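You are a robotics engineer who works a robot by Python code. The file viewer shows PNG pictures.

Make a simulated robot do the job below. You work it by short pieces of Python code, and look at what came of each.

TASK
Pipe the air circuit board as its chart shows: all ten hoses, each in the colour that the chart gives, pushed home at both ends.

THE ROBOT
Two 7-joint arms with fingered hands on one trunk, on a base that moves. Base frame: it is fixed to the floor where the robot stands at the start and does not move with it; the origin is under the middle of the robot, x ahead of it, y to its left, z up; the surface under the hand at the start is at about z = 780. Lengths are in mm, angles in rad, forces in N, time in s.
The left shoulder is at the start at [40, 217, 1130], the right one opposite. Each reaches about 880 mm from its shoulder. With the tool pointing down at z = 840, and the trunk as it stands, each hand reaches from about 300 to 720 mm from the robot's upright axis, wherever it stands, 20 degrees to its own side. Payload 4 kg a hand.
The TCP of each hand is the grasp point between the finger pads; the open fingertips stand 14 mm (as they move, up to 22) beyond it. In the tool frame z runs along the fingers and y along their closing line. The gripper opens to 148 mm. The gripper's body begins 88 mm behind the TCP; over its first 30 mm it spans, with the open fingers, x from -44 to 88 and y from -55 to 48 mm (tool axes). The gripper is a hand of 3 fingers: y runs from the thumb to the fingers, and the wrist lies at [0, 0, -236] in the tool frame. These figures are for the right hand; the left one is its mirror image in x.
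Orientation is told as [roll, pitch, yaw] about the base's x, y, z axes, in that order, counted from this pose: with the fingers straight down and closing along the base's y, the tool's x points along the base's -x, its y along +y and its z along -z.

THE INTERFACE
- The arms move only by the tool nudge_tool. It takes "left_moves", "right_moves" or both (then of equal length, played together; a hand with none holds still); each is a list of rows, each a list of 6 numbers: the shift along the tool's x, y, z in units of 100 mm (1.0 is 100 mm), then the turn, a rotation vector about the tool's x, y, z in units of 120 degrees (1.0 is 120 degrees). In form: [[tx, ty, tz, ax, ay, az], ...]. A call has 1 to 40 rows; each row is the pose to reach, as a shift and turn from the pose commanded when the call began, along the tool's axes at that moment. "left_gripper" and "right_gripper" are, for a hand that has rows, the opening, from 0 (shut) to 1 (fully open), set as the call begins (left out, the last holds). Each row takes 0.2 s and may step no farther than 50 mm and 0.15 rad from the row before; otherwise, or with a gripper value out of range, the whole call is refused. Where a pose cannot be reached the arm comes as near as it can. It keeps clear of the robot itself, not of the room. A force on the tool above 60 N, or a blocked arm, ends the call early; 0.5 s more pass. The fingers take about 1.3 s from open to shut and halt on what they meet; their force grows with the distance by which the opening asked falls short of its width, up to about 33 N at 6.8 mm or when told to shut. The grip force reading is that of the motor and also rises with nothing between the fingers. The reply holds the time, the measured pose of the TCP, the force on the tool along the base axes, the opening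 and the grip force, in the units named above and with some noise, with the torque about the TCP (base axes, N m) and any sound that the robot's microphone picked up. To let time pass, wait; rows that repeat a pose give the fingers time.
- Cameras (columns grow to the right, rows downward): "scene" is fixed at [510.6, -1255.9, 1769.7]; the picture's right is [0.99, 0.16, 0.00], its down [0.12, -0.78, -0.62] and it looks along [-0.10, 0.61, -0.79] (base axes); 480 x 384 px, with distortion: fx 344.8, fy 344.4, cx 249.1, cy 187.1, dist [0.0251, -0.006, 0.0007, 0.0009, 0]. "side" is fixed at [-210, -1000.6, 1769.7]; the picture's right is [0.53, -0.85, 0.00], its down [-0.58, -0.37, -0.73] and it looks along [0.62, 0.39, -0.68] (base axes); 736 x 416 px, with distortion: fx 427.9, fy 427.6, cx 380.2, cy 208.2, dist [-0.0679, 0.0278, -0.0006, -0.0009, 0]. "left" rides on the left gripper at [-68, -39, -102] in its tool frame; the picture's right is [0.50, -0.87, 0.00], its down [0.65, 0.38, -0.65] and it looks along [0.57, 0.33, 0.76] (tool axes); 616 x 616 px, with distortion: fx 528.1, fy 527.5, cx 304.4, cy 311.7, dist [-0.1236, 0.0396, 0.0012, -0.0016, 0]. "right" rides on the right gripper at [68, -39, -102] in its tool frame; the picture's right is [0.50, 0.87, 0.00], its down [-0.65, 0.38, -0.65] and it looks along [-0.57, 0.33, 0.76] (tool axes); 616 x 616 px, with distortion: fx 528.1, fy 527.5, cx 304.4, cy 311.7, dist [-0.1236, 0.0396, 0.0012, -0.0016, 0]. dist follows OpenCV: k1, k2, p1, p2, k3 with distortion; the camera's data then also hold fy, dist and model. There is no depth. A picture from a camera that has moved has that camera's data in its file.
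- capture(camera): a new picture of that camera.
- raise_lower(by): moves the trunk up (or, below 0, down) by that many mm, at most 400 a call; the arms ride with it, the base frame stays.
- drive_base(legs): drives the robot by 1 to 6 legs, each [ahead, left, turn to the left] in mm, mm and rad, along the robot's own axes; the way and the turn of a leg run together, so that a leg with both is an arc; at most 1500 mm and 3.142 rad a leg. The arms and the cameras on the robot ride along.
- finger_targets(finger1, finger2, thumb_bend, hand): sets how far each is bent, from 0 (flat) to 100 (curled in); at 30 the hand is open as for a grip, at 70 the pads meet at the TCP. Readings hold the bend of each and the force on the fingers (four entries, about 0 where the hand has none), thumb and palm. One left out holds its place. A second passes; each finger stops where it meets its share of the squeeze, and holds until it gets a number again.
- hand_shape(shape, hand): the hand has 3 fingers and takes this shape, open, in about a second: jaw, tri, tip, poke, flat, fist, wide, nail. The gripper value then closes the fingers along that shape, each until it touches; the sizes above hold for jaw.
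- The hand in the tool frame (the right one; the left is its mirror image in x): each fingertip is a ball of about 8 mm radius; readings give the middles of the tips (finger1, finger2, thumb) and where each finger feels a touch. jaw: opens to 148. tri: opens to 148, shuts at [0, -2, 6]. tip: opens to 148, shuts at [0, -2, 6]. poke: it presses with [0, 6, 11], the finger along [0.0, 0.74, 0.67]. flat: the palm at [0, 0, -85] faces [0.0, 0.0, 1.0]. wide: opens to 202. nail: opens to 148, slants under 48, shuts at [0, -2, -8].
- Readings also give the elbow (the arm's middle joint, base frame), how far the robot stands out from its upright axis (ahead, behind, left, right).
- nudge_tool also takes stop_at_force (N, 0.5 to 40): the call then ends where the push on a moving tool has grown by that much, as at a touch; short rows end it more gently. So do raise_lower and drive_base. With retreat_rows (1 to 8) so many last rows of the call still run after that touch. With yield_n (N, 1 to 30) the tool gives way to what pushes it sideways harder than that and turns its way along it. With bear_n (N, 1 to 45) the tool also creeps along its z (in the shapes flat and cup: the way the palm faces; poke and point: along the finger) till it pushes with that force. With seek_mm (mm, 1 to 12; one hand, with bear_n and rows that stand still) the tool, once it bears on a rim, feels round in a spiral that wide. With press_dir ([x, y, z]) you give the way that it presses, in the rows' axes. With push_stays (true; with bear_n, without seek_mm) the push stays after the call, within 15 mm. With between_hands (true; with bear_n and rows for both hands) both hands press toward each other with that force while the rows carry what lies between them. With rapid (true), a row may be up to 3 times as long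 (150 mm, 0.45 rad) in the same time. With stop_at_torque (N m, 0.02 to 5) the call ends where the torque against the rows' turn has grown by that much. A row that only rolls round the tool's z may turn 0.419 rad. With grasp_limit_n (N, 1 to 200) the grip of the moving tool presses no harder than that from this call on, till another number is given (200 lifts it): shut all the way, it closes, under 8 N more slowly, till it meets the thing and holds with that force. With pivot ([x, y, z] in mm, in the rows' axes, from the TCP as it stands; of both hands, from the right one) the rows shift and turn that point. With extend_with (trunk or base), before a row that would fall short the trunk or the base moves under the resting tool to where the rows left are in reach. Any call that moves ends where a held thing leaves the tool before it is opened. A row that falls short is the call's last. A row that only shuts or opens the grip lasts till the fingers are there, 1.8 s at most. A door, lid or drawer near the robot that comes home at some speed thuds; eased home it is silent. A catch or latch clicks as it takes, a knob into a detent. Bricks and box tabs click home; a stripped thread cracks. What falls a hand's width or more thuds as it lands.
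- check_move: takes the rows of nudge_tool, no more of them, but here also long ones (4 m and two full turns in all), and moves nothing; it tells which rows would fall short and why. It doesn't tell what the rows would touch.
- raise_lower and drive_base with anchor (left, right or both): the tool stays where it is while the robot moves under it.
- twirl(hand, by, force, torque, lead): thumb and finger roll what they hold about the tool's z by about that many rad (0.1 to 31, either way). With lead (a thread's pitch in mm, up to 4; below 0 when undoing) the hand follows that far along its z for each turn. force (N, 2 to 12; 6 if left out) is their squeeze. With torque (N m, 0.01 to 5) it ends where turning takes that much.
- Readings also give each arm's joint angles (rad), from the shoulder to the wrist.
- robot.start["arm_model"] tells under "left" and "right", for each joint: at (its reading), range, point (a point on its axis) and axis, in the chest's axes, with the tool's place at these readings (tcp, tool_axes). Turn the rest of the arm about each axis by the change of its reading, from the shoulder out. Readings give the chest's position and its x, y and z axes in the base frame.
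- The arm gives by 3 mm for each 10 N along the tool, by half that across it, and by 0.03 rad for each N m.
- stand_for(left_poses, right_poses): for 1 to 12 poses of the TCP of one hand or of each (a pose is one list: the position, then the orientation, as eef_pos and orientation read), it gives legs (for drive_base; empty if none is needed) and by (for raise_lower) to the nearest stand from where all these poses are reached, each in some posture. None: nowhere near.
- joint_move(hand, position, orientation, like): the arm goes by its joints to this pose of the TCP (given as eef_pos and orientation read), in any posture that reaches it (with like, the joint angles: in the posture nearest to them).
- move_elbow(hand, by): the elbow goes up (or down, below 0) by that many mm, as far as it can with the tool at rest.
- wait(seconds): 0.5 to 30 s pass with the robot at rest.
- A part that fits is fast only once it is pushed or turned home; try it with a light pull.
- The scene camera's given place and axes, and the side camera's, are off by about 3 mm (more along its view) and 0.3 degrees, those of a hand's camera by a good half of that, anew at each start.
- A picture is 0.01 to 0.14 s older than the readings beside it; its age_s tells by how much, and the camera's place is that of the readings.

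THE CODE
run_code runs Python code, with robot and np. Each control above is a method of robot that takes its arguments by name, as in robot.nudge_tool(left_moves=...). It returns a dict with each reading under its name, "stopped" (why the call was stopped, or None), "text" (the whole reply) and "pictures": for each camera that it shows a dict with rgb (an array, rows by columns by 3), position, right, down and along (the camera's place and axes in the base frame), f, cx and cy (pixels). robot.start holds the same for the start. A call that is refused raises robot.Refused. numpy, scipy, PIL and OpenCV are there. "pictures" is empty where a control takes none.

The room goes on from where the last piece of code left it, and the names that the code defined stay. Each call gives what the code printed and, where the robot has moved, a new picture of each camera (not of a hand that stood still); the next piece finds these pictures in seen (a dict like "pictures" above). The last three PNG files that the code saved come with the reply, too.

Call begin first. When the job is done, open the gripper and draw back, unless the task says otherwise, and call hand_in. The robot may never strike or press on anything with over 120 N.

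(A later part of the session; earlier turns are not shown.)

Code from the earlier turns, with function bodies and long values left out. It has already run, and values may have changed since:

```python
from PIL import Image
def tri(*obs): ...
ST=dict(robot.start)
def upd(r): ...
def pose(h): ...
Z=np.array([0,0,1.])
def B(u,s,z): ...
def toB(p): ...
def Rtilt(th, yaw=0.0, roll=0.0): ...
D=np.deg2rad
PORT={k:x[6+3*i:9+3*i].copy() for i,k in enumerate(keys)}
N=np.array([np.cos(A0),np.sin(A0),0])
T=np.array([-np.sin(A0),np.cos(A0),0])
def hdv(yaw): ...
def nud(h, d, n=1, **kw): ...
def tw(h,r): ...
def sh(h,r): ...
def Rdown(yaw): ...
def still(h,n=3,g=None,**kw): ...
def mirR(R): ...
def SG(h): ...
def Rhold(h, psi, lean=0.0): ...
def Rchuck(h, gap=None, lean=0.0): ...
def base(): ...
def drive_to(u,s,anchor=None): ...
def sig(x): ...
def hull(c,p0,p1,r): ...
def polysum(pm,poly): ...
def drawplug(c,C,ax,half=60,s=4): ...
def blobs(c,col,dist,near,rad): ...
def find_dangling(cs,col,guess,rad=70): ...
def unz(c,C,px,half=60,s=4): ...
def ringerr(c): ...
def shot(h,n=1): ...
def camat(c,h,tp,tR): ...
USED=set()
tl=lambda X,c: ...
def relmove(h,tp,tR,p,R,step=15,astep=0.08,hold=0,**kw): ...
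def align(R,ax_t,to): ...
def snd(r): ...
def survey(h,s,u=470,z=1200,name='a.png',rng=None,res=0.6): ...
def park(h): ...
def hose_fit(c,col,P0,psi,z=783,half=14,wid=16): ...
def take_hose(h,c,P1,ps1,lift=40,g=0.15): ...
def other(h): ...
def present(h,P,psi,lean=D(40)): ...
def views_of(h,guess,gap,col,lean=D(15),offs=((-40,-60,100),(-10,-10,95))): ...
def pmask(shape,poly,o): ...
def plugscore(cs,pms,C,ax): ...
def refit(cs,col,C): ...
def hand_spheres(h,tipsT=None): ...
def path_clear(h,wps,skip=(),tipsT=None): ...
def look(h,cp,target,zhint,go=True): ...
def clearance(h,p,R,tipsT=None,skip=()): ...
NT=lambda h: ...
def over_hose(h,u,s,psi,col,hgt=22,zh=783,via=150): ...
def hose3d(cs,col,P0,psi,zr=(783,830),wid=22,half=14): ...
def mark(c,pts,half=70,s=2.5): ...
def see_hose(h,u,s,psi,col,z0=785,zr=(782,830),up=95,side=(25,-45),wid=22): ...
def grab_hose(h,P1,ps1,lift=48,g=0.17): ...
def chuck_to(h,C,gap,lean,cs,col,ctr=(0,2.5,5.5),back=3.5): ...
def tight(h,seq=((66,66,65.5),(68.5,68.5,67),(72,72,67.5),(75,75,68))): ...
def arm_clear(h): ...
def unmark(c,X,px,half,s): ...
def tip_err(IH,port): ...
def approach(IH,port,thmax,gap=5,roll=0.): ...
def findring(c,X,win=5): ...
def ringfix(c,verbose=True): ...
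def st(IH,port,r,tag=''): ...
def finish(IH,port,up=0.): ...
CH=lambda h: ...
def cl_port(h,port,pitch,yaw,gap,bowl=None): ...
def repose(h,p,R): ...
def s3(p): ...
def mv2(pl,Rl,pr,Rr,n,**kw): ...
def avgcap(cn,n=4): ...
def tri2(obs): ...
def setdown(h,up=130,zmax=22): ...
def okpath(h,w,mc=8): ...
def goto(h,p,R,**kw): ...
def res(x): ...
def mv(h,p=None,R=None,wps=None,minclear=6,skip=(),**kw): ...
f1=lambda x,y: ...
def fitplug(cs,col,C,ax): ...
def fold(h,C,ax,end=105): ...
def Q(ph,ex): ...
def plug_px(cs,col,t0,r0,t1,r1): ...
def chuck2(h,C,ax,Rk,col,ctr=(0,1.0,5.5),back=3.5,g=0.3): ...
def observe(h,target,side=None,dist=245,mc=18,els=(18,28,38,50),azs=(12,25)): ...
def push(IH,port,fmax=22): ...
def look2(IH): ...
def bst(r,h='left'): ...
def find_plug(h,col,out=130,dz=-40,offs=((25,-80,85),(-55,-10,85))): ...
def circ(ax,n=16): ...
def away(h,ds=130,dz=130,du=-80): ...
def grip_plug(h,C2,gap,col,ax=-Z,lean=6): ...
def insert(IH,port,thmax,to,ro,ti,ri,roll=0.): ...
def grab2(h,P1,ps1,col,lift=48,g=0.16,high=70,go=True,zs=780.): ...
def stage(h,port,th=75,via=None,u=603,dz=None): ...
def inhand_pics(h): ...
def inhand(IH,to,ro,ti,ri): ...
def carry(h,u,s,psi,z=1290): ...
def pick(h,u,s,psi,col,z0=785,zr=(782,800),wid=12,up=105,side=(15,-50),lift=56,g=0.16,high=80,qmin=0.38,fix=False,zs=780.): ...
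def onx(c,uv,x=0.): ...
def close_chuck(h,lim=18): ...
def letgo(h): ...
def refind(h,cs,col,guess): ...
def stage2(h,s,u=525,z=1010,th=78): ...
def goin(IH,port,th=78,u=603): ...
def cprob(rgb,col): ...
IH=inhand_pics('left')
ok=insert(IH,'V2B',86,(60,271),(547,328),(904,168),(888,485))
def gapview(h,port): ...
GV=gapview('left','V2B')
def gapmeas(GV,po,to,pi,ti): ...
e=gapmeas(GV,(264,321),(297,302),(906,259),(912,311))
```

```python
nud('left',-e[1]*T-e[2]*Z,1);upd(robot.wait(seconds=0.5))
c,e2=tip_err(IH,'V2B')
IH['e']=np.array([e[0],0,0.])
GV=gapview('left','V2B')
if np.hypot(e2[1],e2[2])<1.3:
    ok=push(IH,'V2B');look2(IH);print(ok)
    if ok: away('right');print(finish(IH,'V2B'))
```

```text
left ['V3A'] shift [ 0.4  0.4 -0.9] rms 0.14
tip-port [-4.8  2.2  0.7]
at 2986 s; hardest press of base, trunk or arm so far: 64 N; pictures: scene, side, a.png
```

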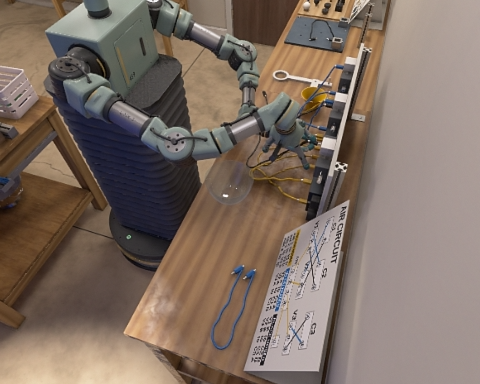

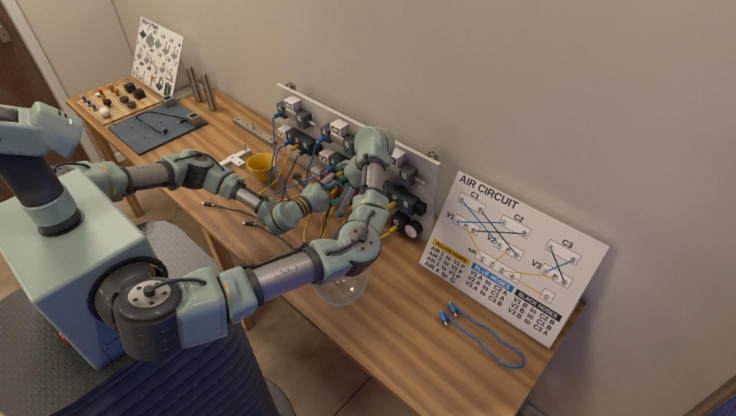

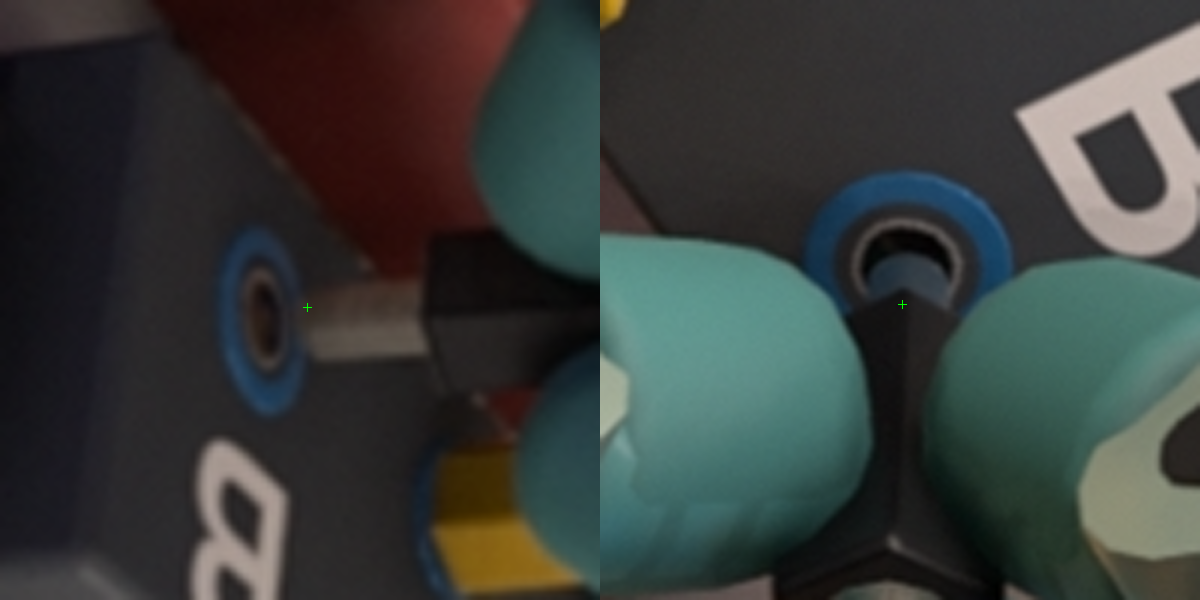

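```python
e=gapmeas(GV,(263,320),(303,324),(908,265),(909,285))
if np.hypot(e[1],e[2])>0.5:
    nud('left',-0.7*(e[1]*T+e[2]*Z),1);upd(robot.wait(seconds=0.5))
IH['e']=np.array([e[0],0,0.])
ok=push(IH,'V2B');look2(IH);print(ok)
if ok: away('right');print(finish(IH,'V2B'))
```

```text
tip-port direct [-3.6  0.3  0.6] [0.06, 0.06] [0.01, 0.01]
enter [-0.7  1.4  0.1] F [-1.2  0.1 -1.1] ff [16.3, 14.4, 15.2]  
level [ 1.   1.9 -0.1] F [-1.8  0.5  1.4] ff [15.6, 14.7, 15.5]  
level [ 2.3  1.5 -1.3] F [-2.5 -0.8  1.8] ff [15.6, 15.0, 16.3]  
push [ 3.5  0.5 -0.8] F [-5.2  0.8  1.6] ff [16.2, 14.9, 16.6]  
push [ 5.7  1.8 -0.7] F [-4.   0.5  0.8] ff [16.0, 15.2, 16.7]  
push [ 6.1  3.  -0.9] F [-6.2  0.6  1.4] ff [16.2, 15.5, 17.0]  
push [ 7.6  1.7 -0.2] F [-7.9  0.3  1.3] ff [17.0, 15.8, 17.3]  
push [ 7.   1.1 -0. ] F [-11.1   1.1   1.6] ff [17.7, 16.2, 18.5]  
push [ 9.   0.6 -0.4] F [-12.6   1.2   1.3] ff [18.2, 16.8, 18.7]  
push [13.   1.3 -0.7] F [-9.2  0.7  2.4] ff [17.8, 16.5, 18.9] snap 
True
unload [12.8  1.4 -0.5] F [-3.5  0.   1.7] ff [17.2, 16.1, 17.9]  
pull [10.   1.7  0.3] F [8.3 0.1 0.8] ff [14.9, 14.4, 15.4]  
HELD

True
at 3005 s; hardest press of base, trunk or arm so far: 64 N; pictures: scene, right, left, side, a.png
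```

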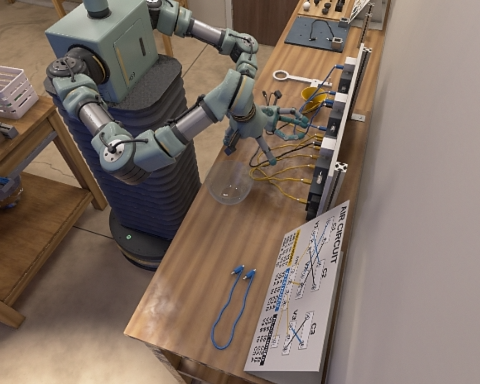

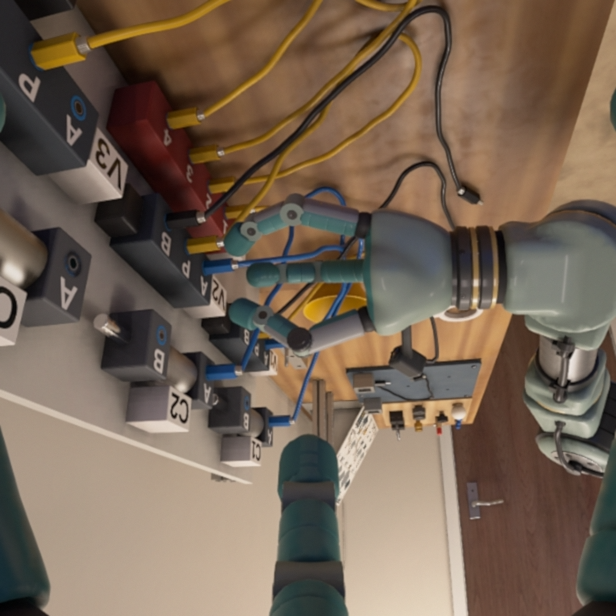

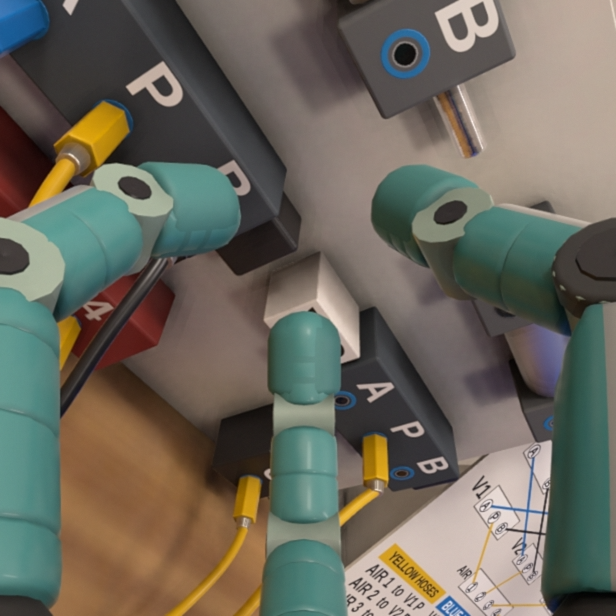

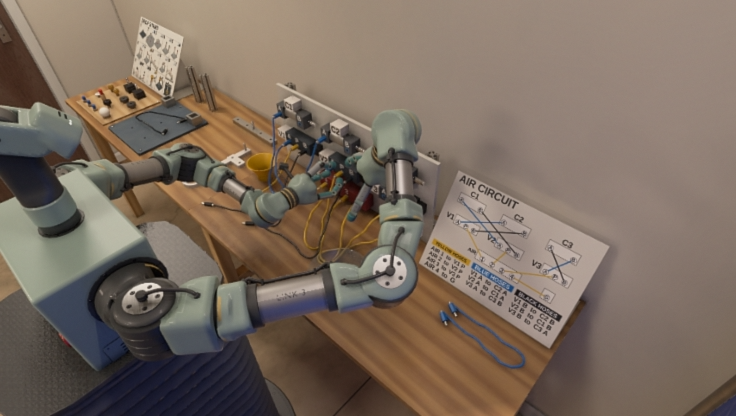

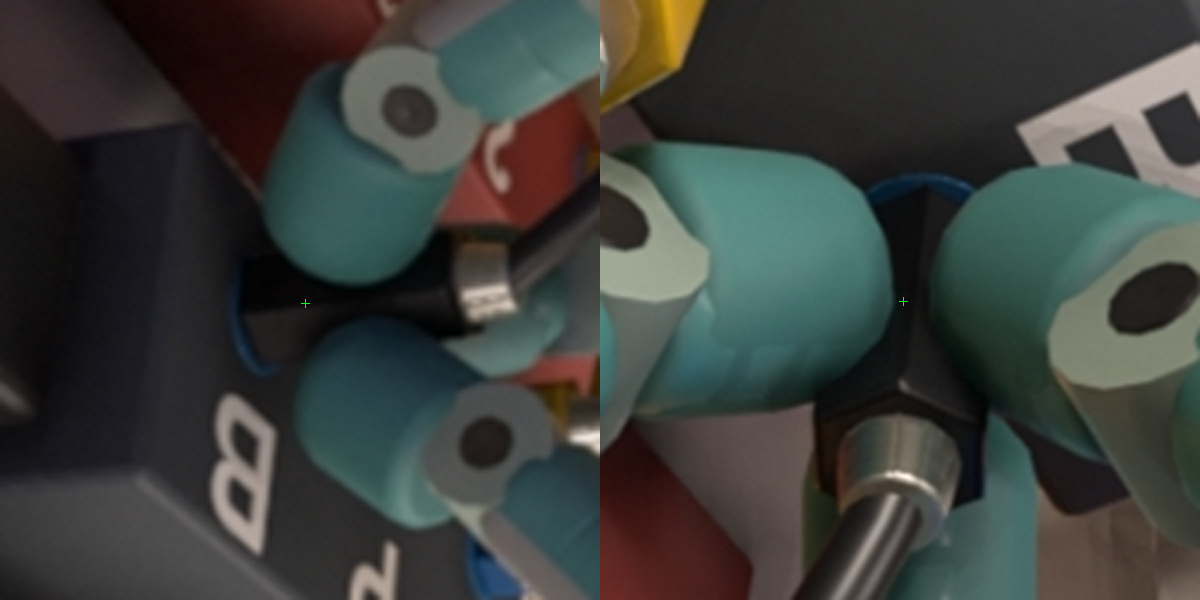

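```python
p,R=pose('left');mv('left',p-80*N+20*Z,R)
mv('left',B(480,-190,1090),Rtilt(D(45)))
c=survey('left',-130,u=470,z=1230,rng=(-450,200),res=0.6)
```

```text
at 3013 s; hardest press of base, trunk or arm so far: 64 N; pictures: scene, left, side, a.png
```

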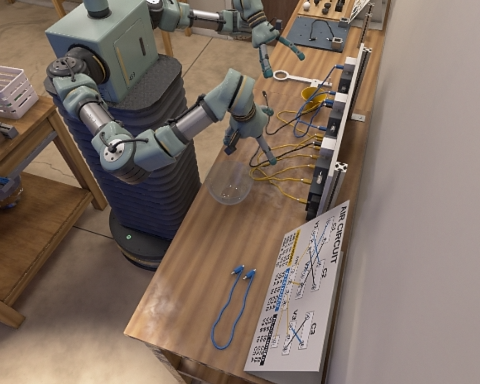

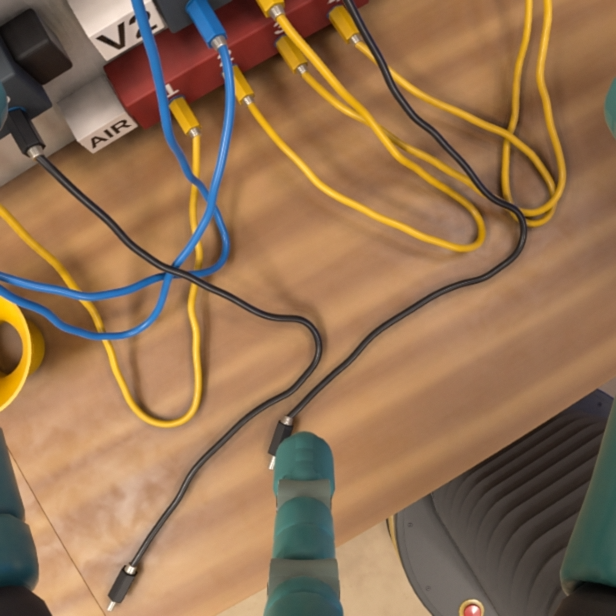

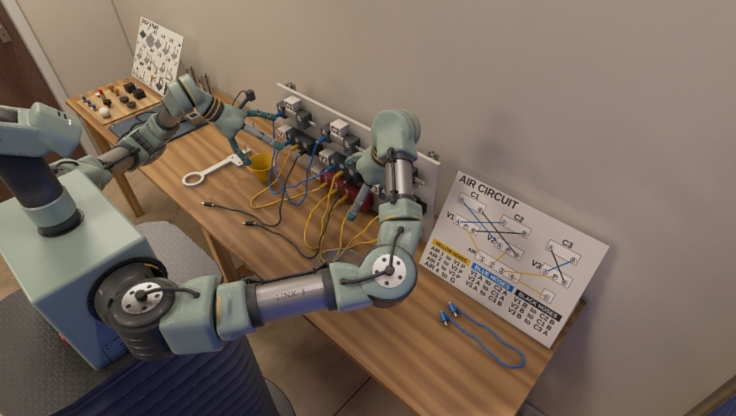

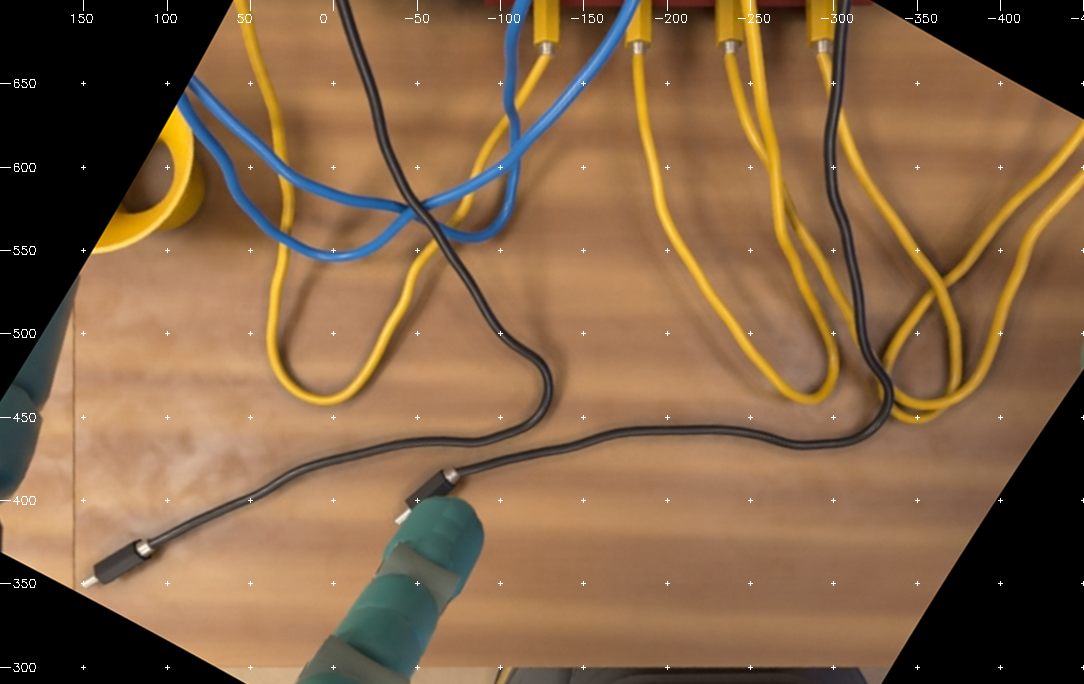

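```python
goto('left',B(430,60,1120),Rchuck('left',D(-100),D(15)))
goto('right',B(430,-400,1120),Rhold('right',D(85),D(15)))
drive_to(-62,-130)
ok=pick('right',425,-5,106,'k',z0=785,zr=(782,800),wid=8,up=115,lift=56,qmin=0.33);print(ok)
assert ok
p,R=pose('right');mv('right',p+70*Z,R,step=12)
present('right',B(440,-130,1000),D(85))
upd(robot.wait(seconds=0.5))
cs,C,C2,ax,gap=find_plug('left','kd',out=125,dz=-45)
```

```text
base (array([ -60.809, -131.095]), np.float64(0.017545802772877206)) None
MV right stopped: None err 4.2 0.006 at [ 380.1 -117.5  942. ]
hose [425.3  -4.9 785.3] psi 103 pitch 3 q 0.43
fine [ 0.8  0.2 -0. ] 0.61 
shut w 2.6 [75.0, 75.0, 59.0] z 780.5
lifted w 1.8 [75.0, 75.0, 60.0] None [] EMPTY
False
Traceback (most recent call last):
  File "code268", line 5, in <module>
    assert ok
           ^^
AssertionError
at 3046 s; hardest press of base, trunk or arm so far: 64 N; pictures: scene, right, left, side, a.png, b.png
```

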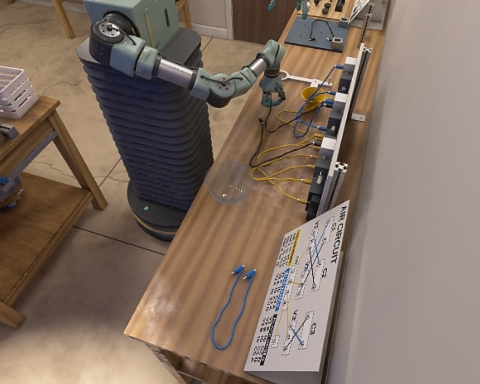

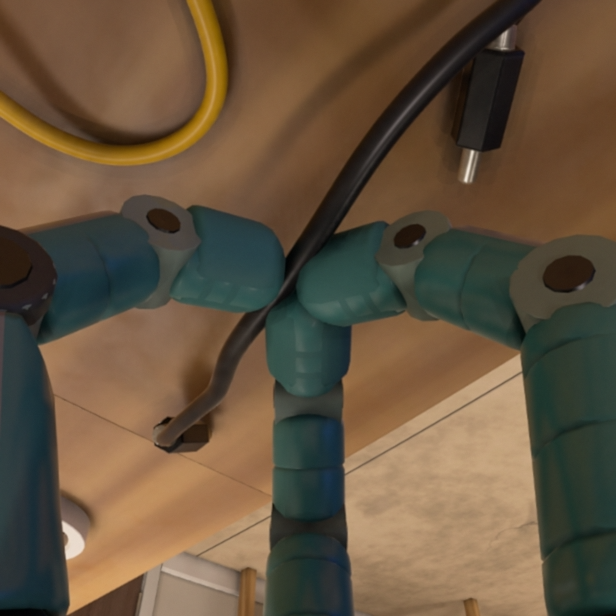

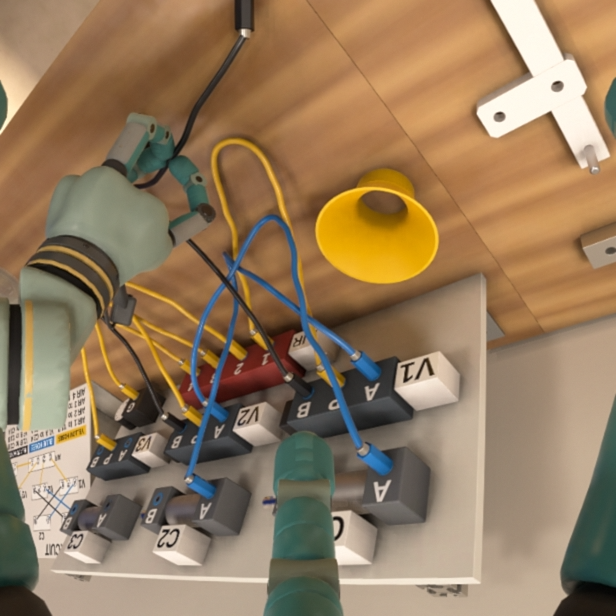

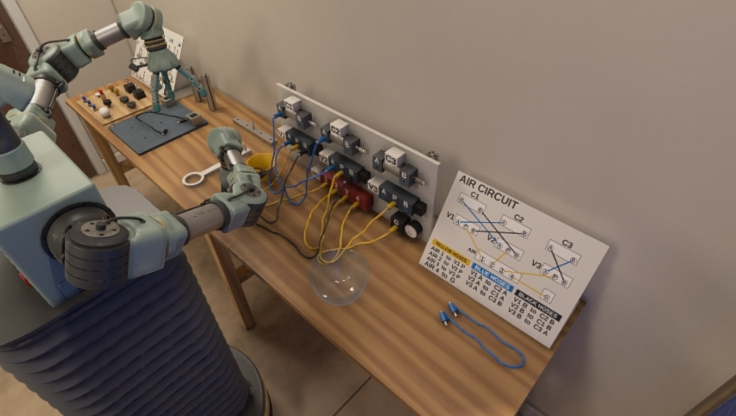

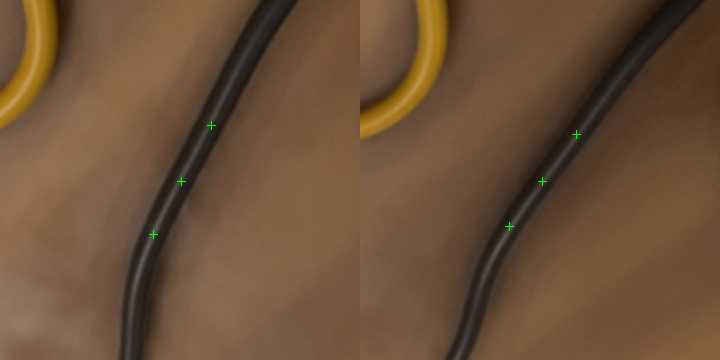

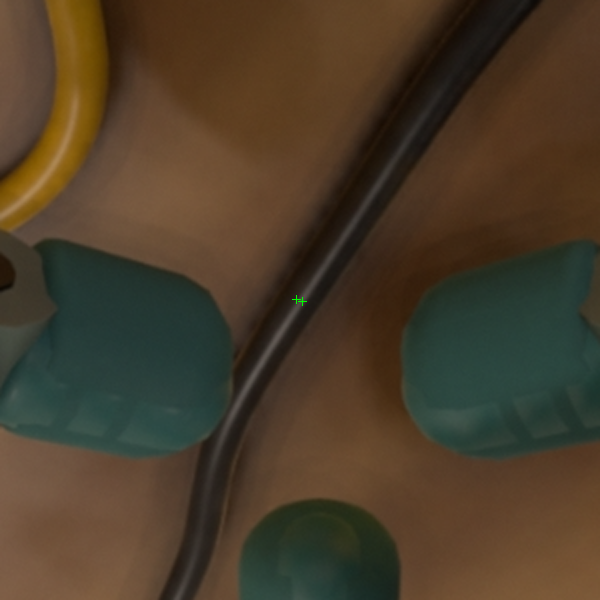

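```python
print(ST['right_finger forces'])
p,R=pose('right');mv('right',p+70*Z,R,step=12);print(ST['right_finger forces'])
present('right',B(440,-130,1000),D(85));print(ST['right_finger forces'])
upd(robot.wait(seconds=0.5))
cs,C,C2,ax,gap=find_plug('left','kd',out=125,dz=-45)
```

```text
[0.0, 0.0, 0.1, 0.1, 0.1, 0.1]
[0.0, 0.0, 0.1, 0.0, 0.1, 0.0]
[0.0, 0.0, 0.0, 0.1, 0.1, 0.0]
plug [ 452.1  -15.9 1015.6] q 0.75
free fit [ 452.2  -16.  1015.6] [ 0.015 -0.006 -1.   ] 0.76 gap -96 out 115
at 3058 s; hardest press of base, trunk or arm so far: 64 N; pictures: scene, right, left, side, a.png
```

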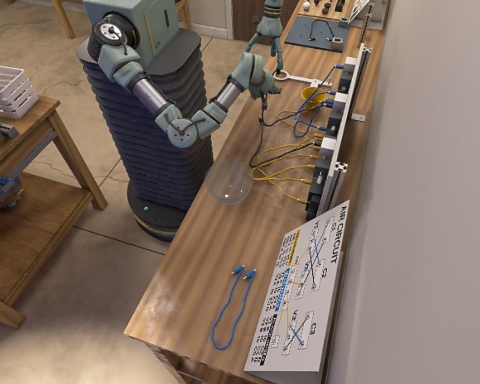

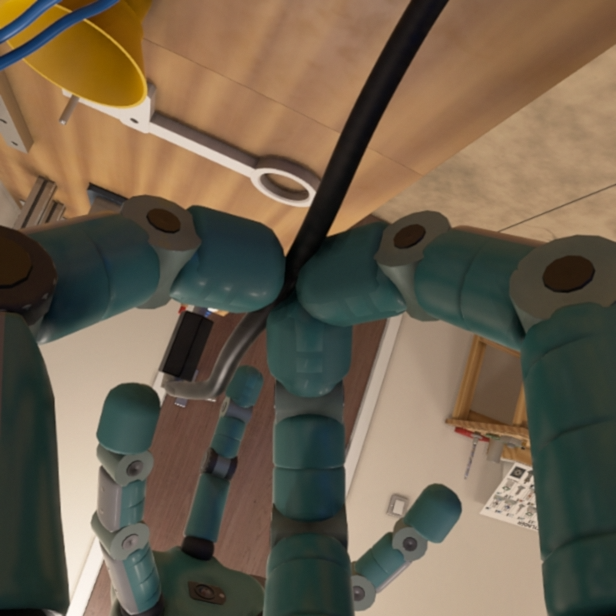

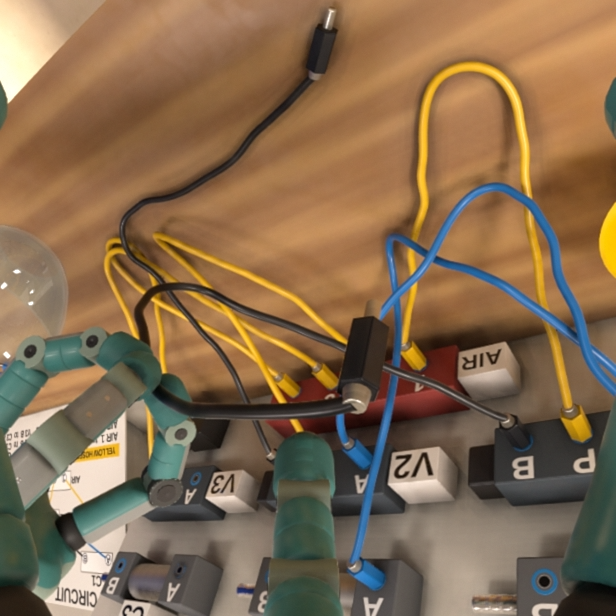

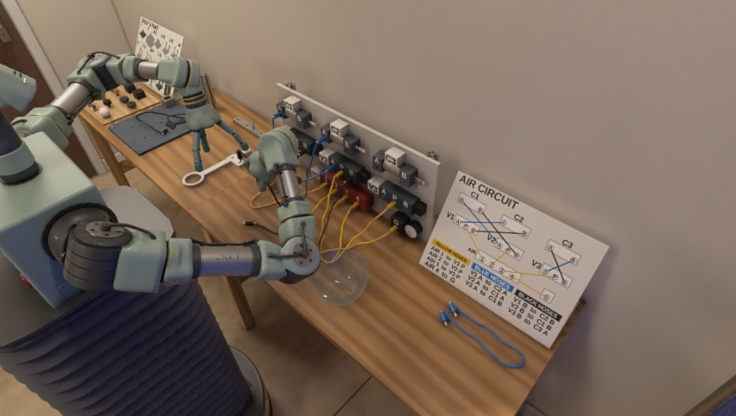

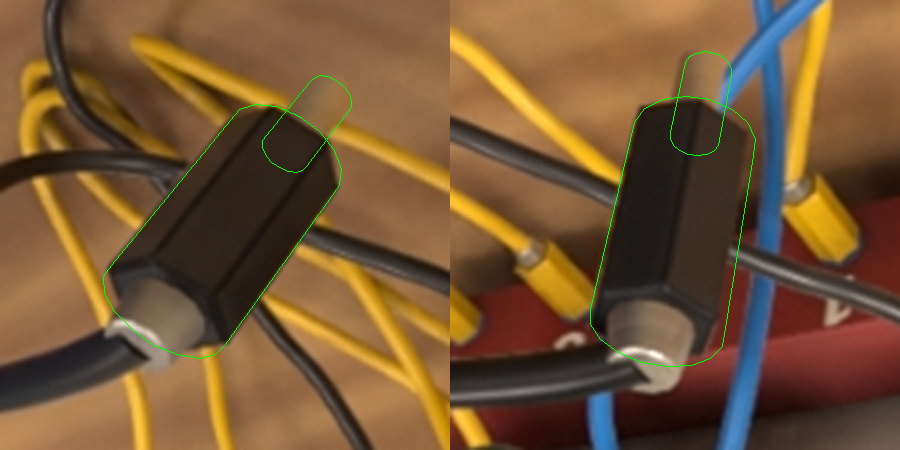

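```python
p,R=pose('left');mv('left',p+55*Z+10*T,R)
ok=grip_plug('left',C2,gap,'kd',lean=8);print(ok)
assert ok
```

```text
near shift [-2.3  0.9] 0.8
4 [3.1, 3.0, 0.0, 0.0, 3.4, 0.0] 9.4
[15.1, 15.3, 0.0, 0.0, 15.0, 0.0] [[-11.0, 7.3, 5.3], [11.3, 7.0, 5.2], [-0.6, -9.7, 4.5]] 10.1
held 10.1 [15.0, 15.3, 0.1, 0.0, 15.4, 0.0]
True
at 3077 s; hardest press of base, trunk or arm so far: 64 N; pictures: scene, right, left, side, c.png, b.png
```

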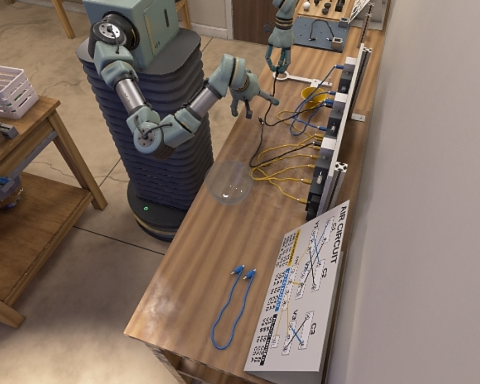

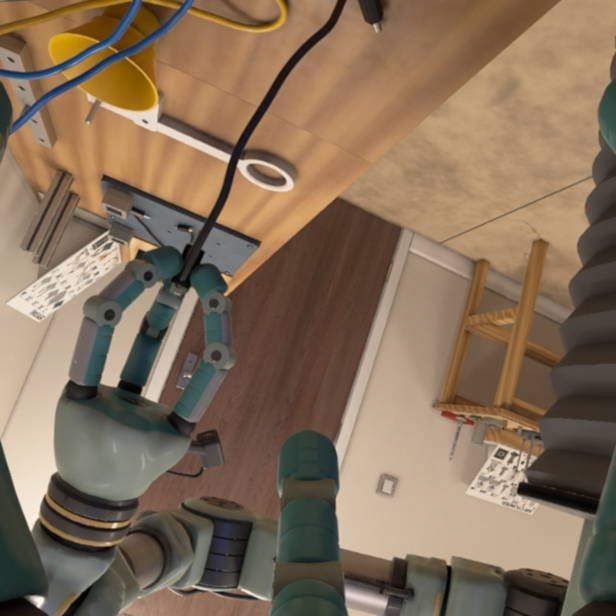

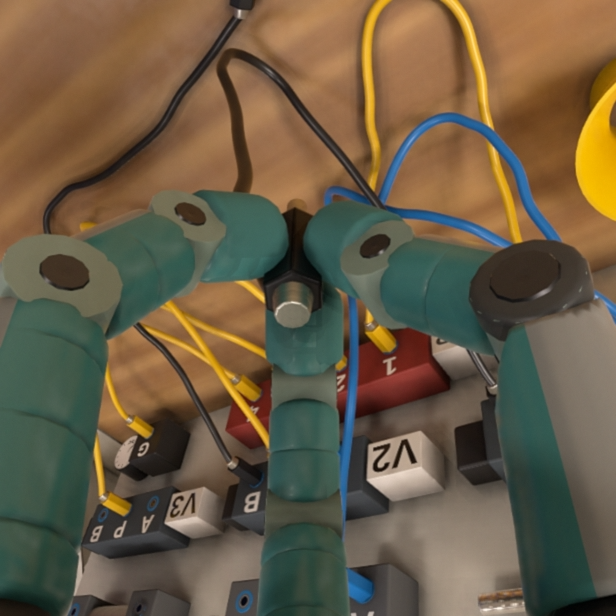

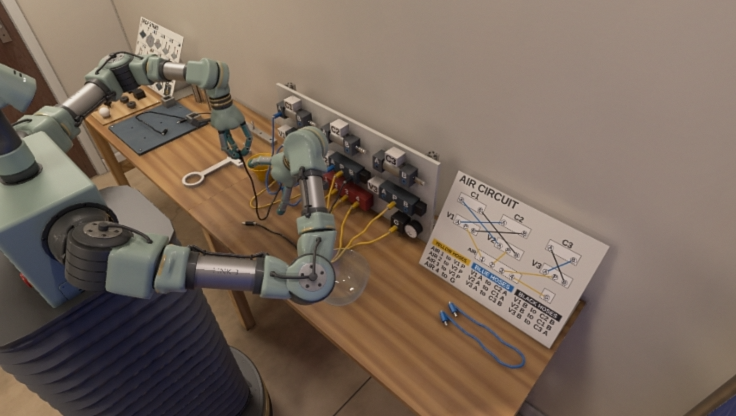

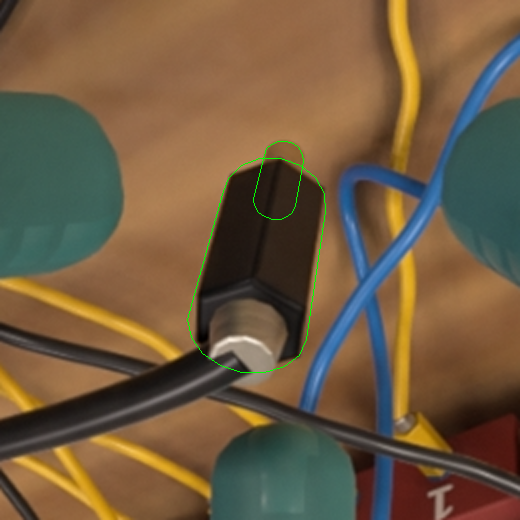

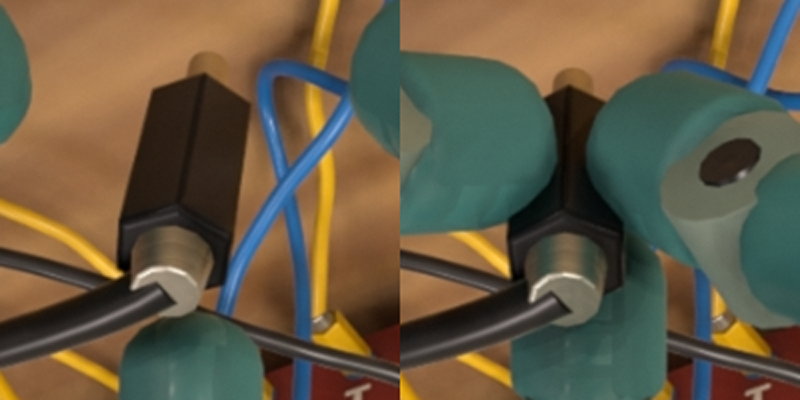

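```python
mv('right',B(420,-440,1130),Rhold('right',D(85),D(20)))
p,R=pose('left');mv('left',B(480,-130,1040),R,step=15)
drive_to(-62,-330,anchor='left')
stage('left','C2B',th=75,via=-220)
observe('right',pose('left')[0]+10*N,els=(24,34,45))
IH=inhand_pics('left')
```

```text
MV right stopped: None err 4.1 0.006 at [ 337.5 -502.  1130.7]
base (array([ -61.487, -327.931]), np.float64(0.014545802772877203)) None
wrist [ 376. -245. 1099.] elbow [ 293.   26. 1083.] {'table': 248, 'funnel': 277, 'bowl': 223, 'post1': 718, 'post2': 837, 'sock1': 627, 'sock2': 836} [1.176, 0.45, -1.393, 1.895, 0.457, -1.7, -1.211]
observer el 24 az 12 [ 592. -352. 1079.]
wrist [ 570. -449. 1293.] elbow [ 345. -594. 1204.] {'table': 369, 'funnel': 612, 'bowl': 281, 'post1': 1116, 'post2': 1251, 'sock1': 1081, 'sock2': 1307} [1.518, 0.22, -1.061, 0.981, 2.126, -1.939, -1.033]
at 3101 s; hardest press of base, trunk or arm so far: 64 N; pictures: scene, right, left, side, a.png
```

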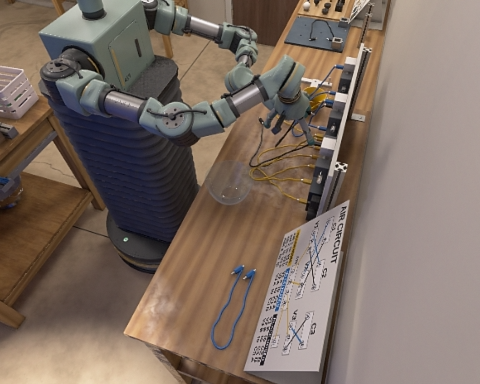

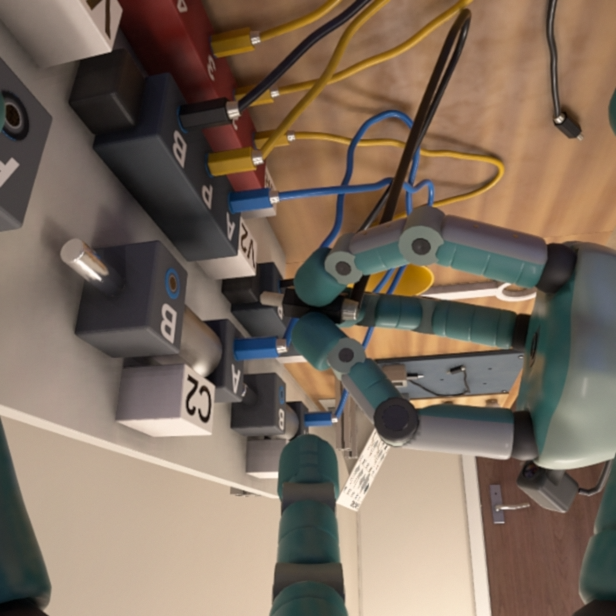

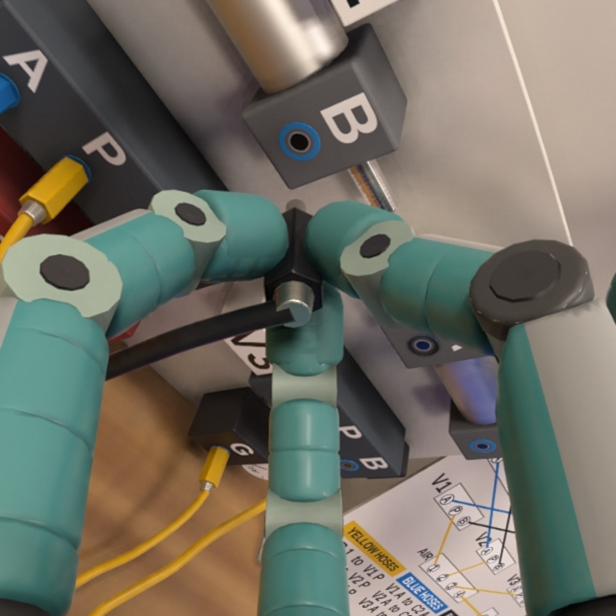

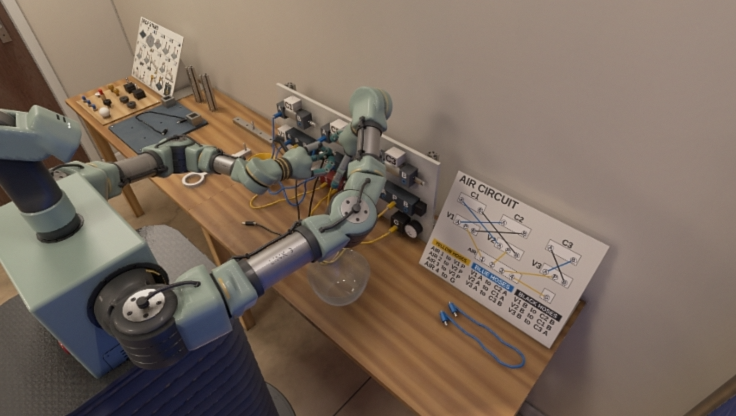

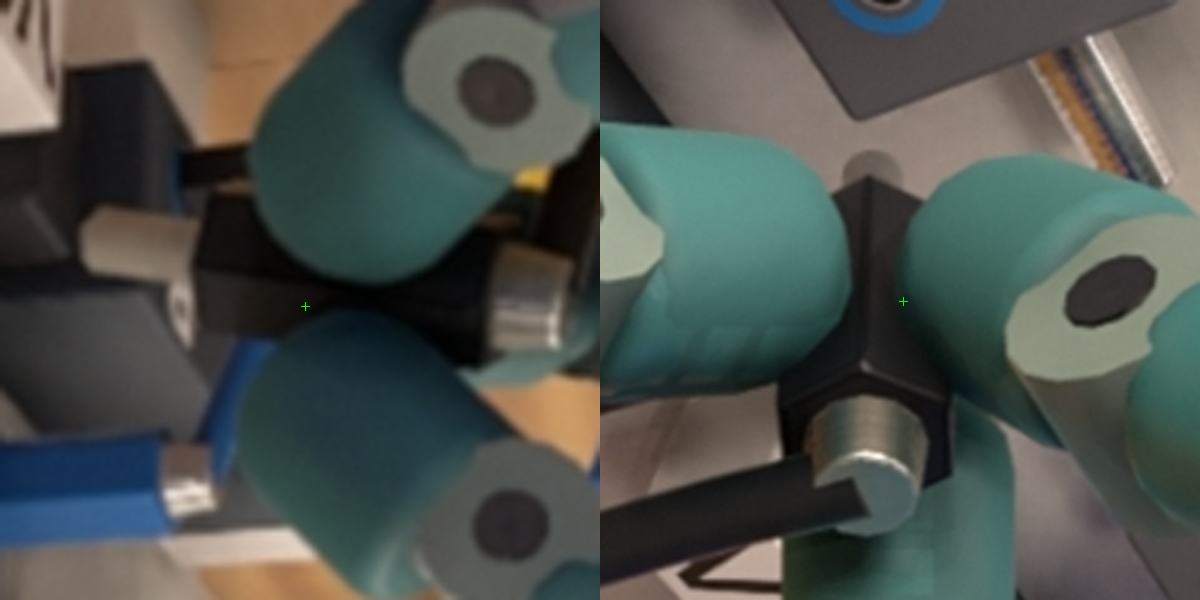

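```python
ok=insert(IH,'C2B',88,(85,237),(568,306),(872,173),(867,492));print(ok)
if not ok and 'C2B' not in USED: GV=gapview('left','C2B')
```

```text
right ['C2B'] shift [0.1 0.1 0.2] rms 0.05
  left ['C2B', 'C3B', 'V3B'] shift [ 0.4 -1.8 -0.8] rms 0.28
tip [-1.4  2.5 34.9] rear [ -1.1   2.6 -12.4] len 47.3 err 0.12 0.2 ax [-0.007 -0.002  1.   ]
plug pitch down 1.9 clear ('board', 24.6) ('board', 7.6)
  left ['C2B', 'C3B'] shift [ 0.6 -2.3 -1.1] rms 0.23
tip-port [-5.3 -1.7  0.2]
  left ['C3B'] shift [-0.4 -0.2  0.2] rms 0.08
tip-port [-5.2  2.5 -0.1]
wrist [ 409. -241. 1028.] elbow [ 289.    9. 1064.] {'table': 203, 'funnel': 267, 'bowl': 167, 'post1': 733, 'post2': 853, 'sock1': 636, 'sock2': 848} [1.133, 0.415, -1.499, 1.67, 0.028, -1.464, -1.089]
misaligned
False
at 3105 s; hardest press of base, trunk or arm so far: 64 N; pictures: scene, left, side, a.png
```

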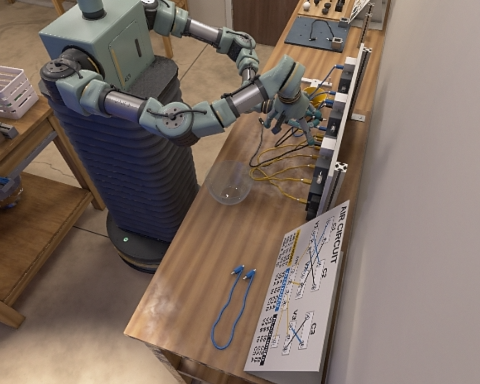

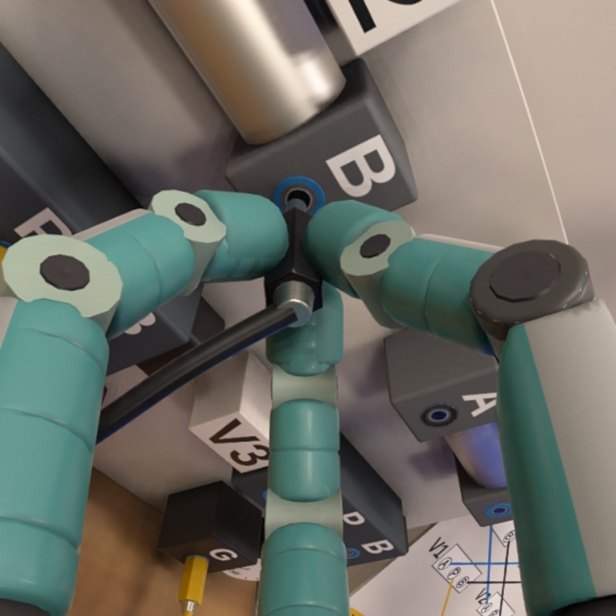

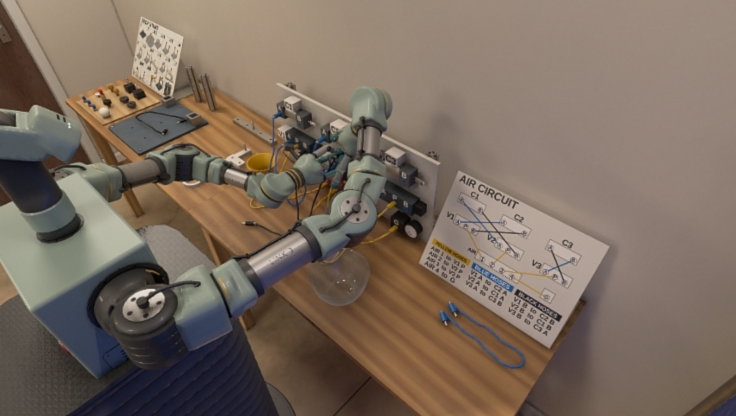

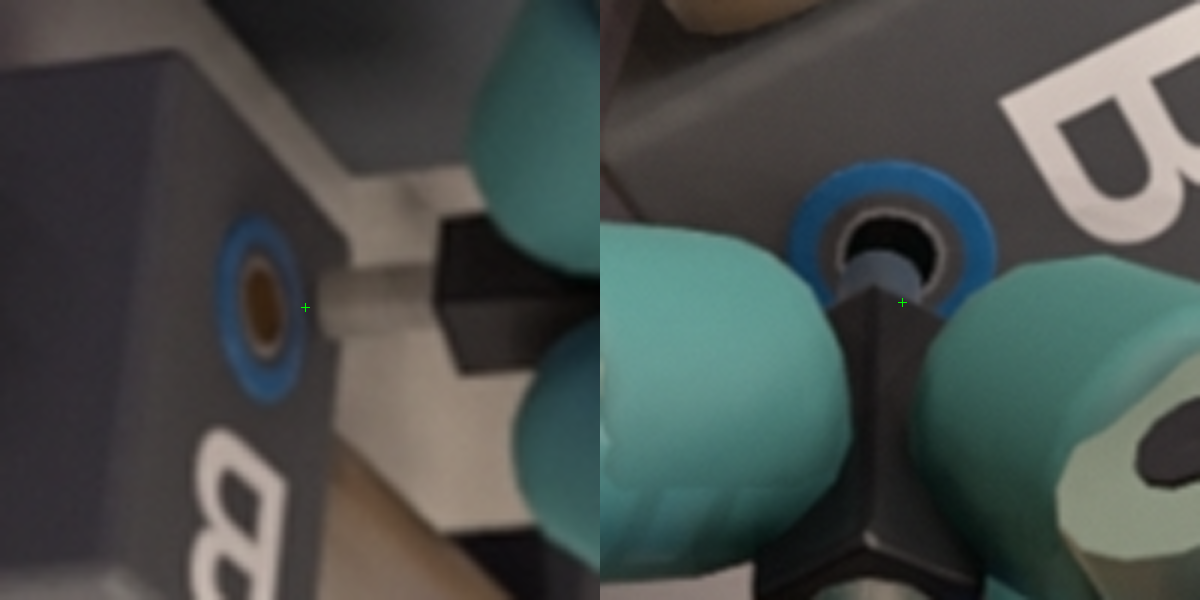

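```python
def gopush(IH,port,e,obs_away=True):
    h=IH['h']
    assert np.hypot(e[1],e[2])<3
    if np.hypot(e[1],e[2])>0.5:
        nud(h,-0.85*(e[1]*T+e[2]*Z),1);upd(robot.wait(seconds=0.5))
    IH['e']=np.array([e[0],0,0.])
    ok=push(IH,port);look2(IH);print(ok)
    if ok:
        if obs_away: away(other(h))
        return finish(IH,port,up=1.5 if IH['drop']>0.05 else 0)
e=gapmeas(GV,(261,308),(318,306),(892,255),(881,282))
print(gopush(IH,'C2B',e))
```

```text
tip-port direct [-4.9  0.8 -0.1] [0.4, 0.4] [0.31, 0.31]
enter [1.6 2.1 1.1] F [-1.3  0.1  0.2] ff [15.4, 15.6, 14.9]  
level [2.  1.9 1.9] F [-1.5 -0.5 -0.2] ff [15.5, 15.7, 15.2]  
level [4.3 1.9 0.9] F [-3.5  0.1  0.1] ff [15.8, 15.6, 15.9]  
push [ 6.   0.2 -0.4] F [-3.2  2.  -0.2] ff [16.0, 15.6, 15.9]  
push [ 5.4 -0.2  0.8] F [-4.8  0.4  0.1] ff [16.1, 15.8, 15.7]  
push [7.8 2.4 0.7] F [-7.5  1.1 -0.3] ff [16.4, 15.8, 16.3]  
push [ 8.4  0.5 -0. ] F [-9.6  1.4  0.7] ff [17.3, 16.0, 16.8]  
push [8.7 1.3 0.3] F [-12.    1.2   0. ] ff [17.8, 16.3, 17.4]  
push [9.3 1.2 0.8] F [-14.3   2.1   0. ] ff [18.6, 16.8, 17.9]  
push [13.9  2.  -0.1] F [-10.9   2.1  -0.7] ff [18.4, 16.5, 17.8] snap 
True
unload [13.6  2.2 -0. ] F [-2.5  2.2  0.1] ff [18.1, 17.2, 17.1]  
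pull [11.4  1.7  0.2] F [ 4.9  1.  -0.2] ff [16.9, 16.0, 15.9]  
HELD

True
at 3122 s; hardest press of base, trunk or arm so far: 64 N; pictures: scene, right, left, side, a.png
```

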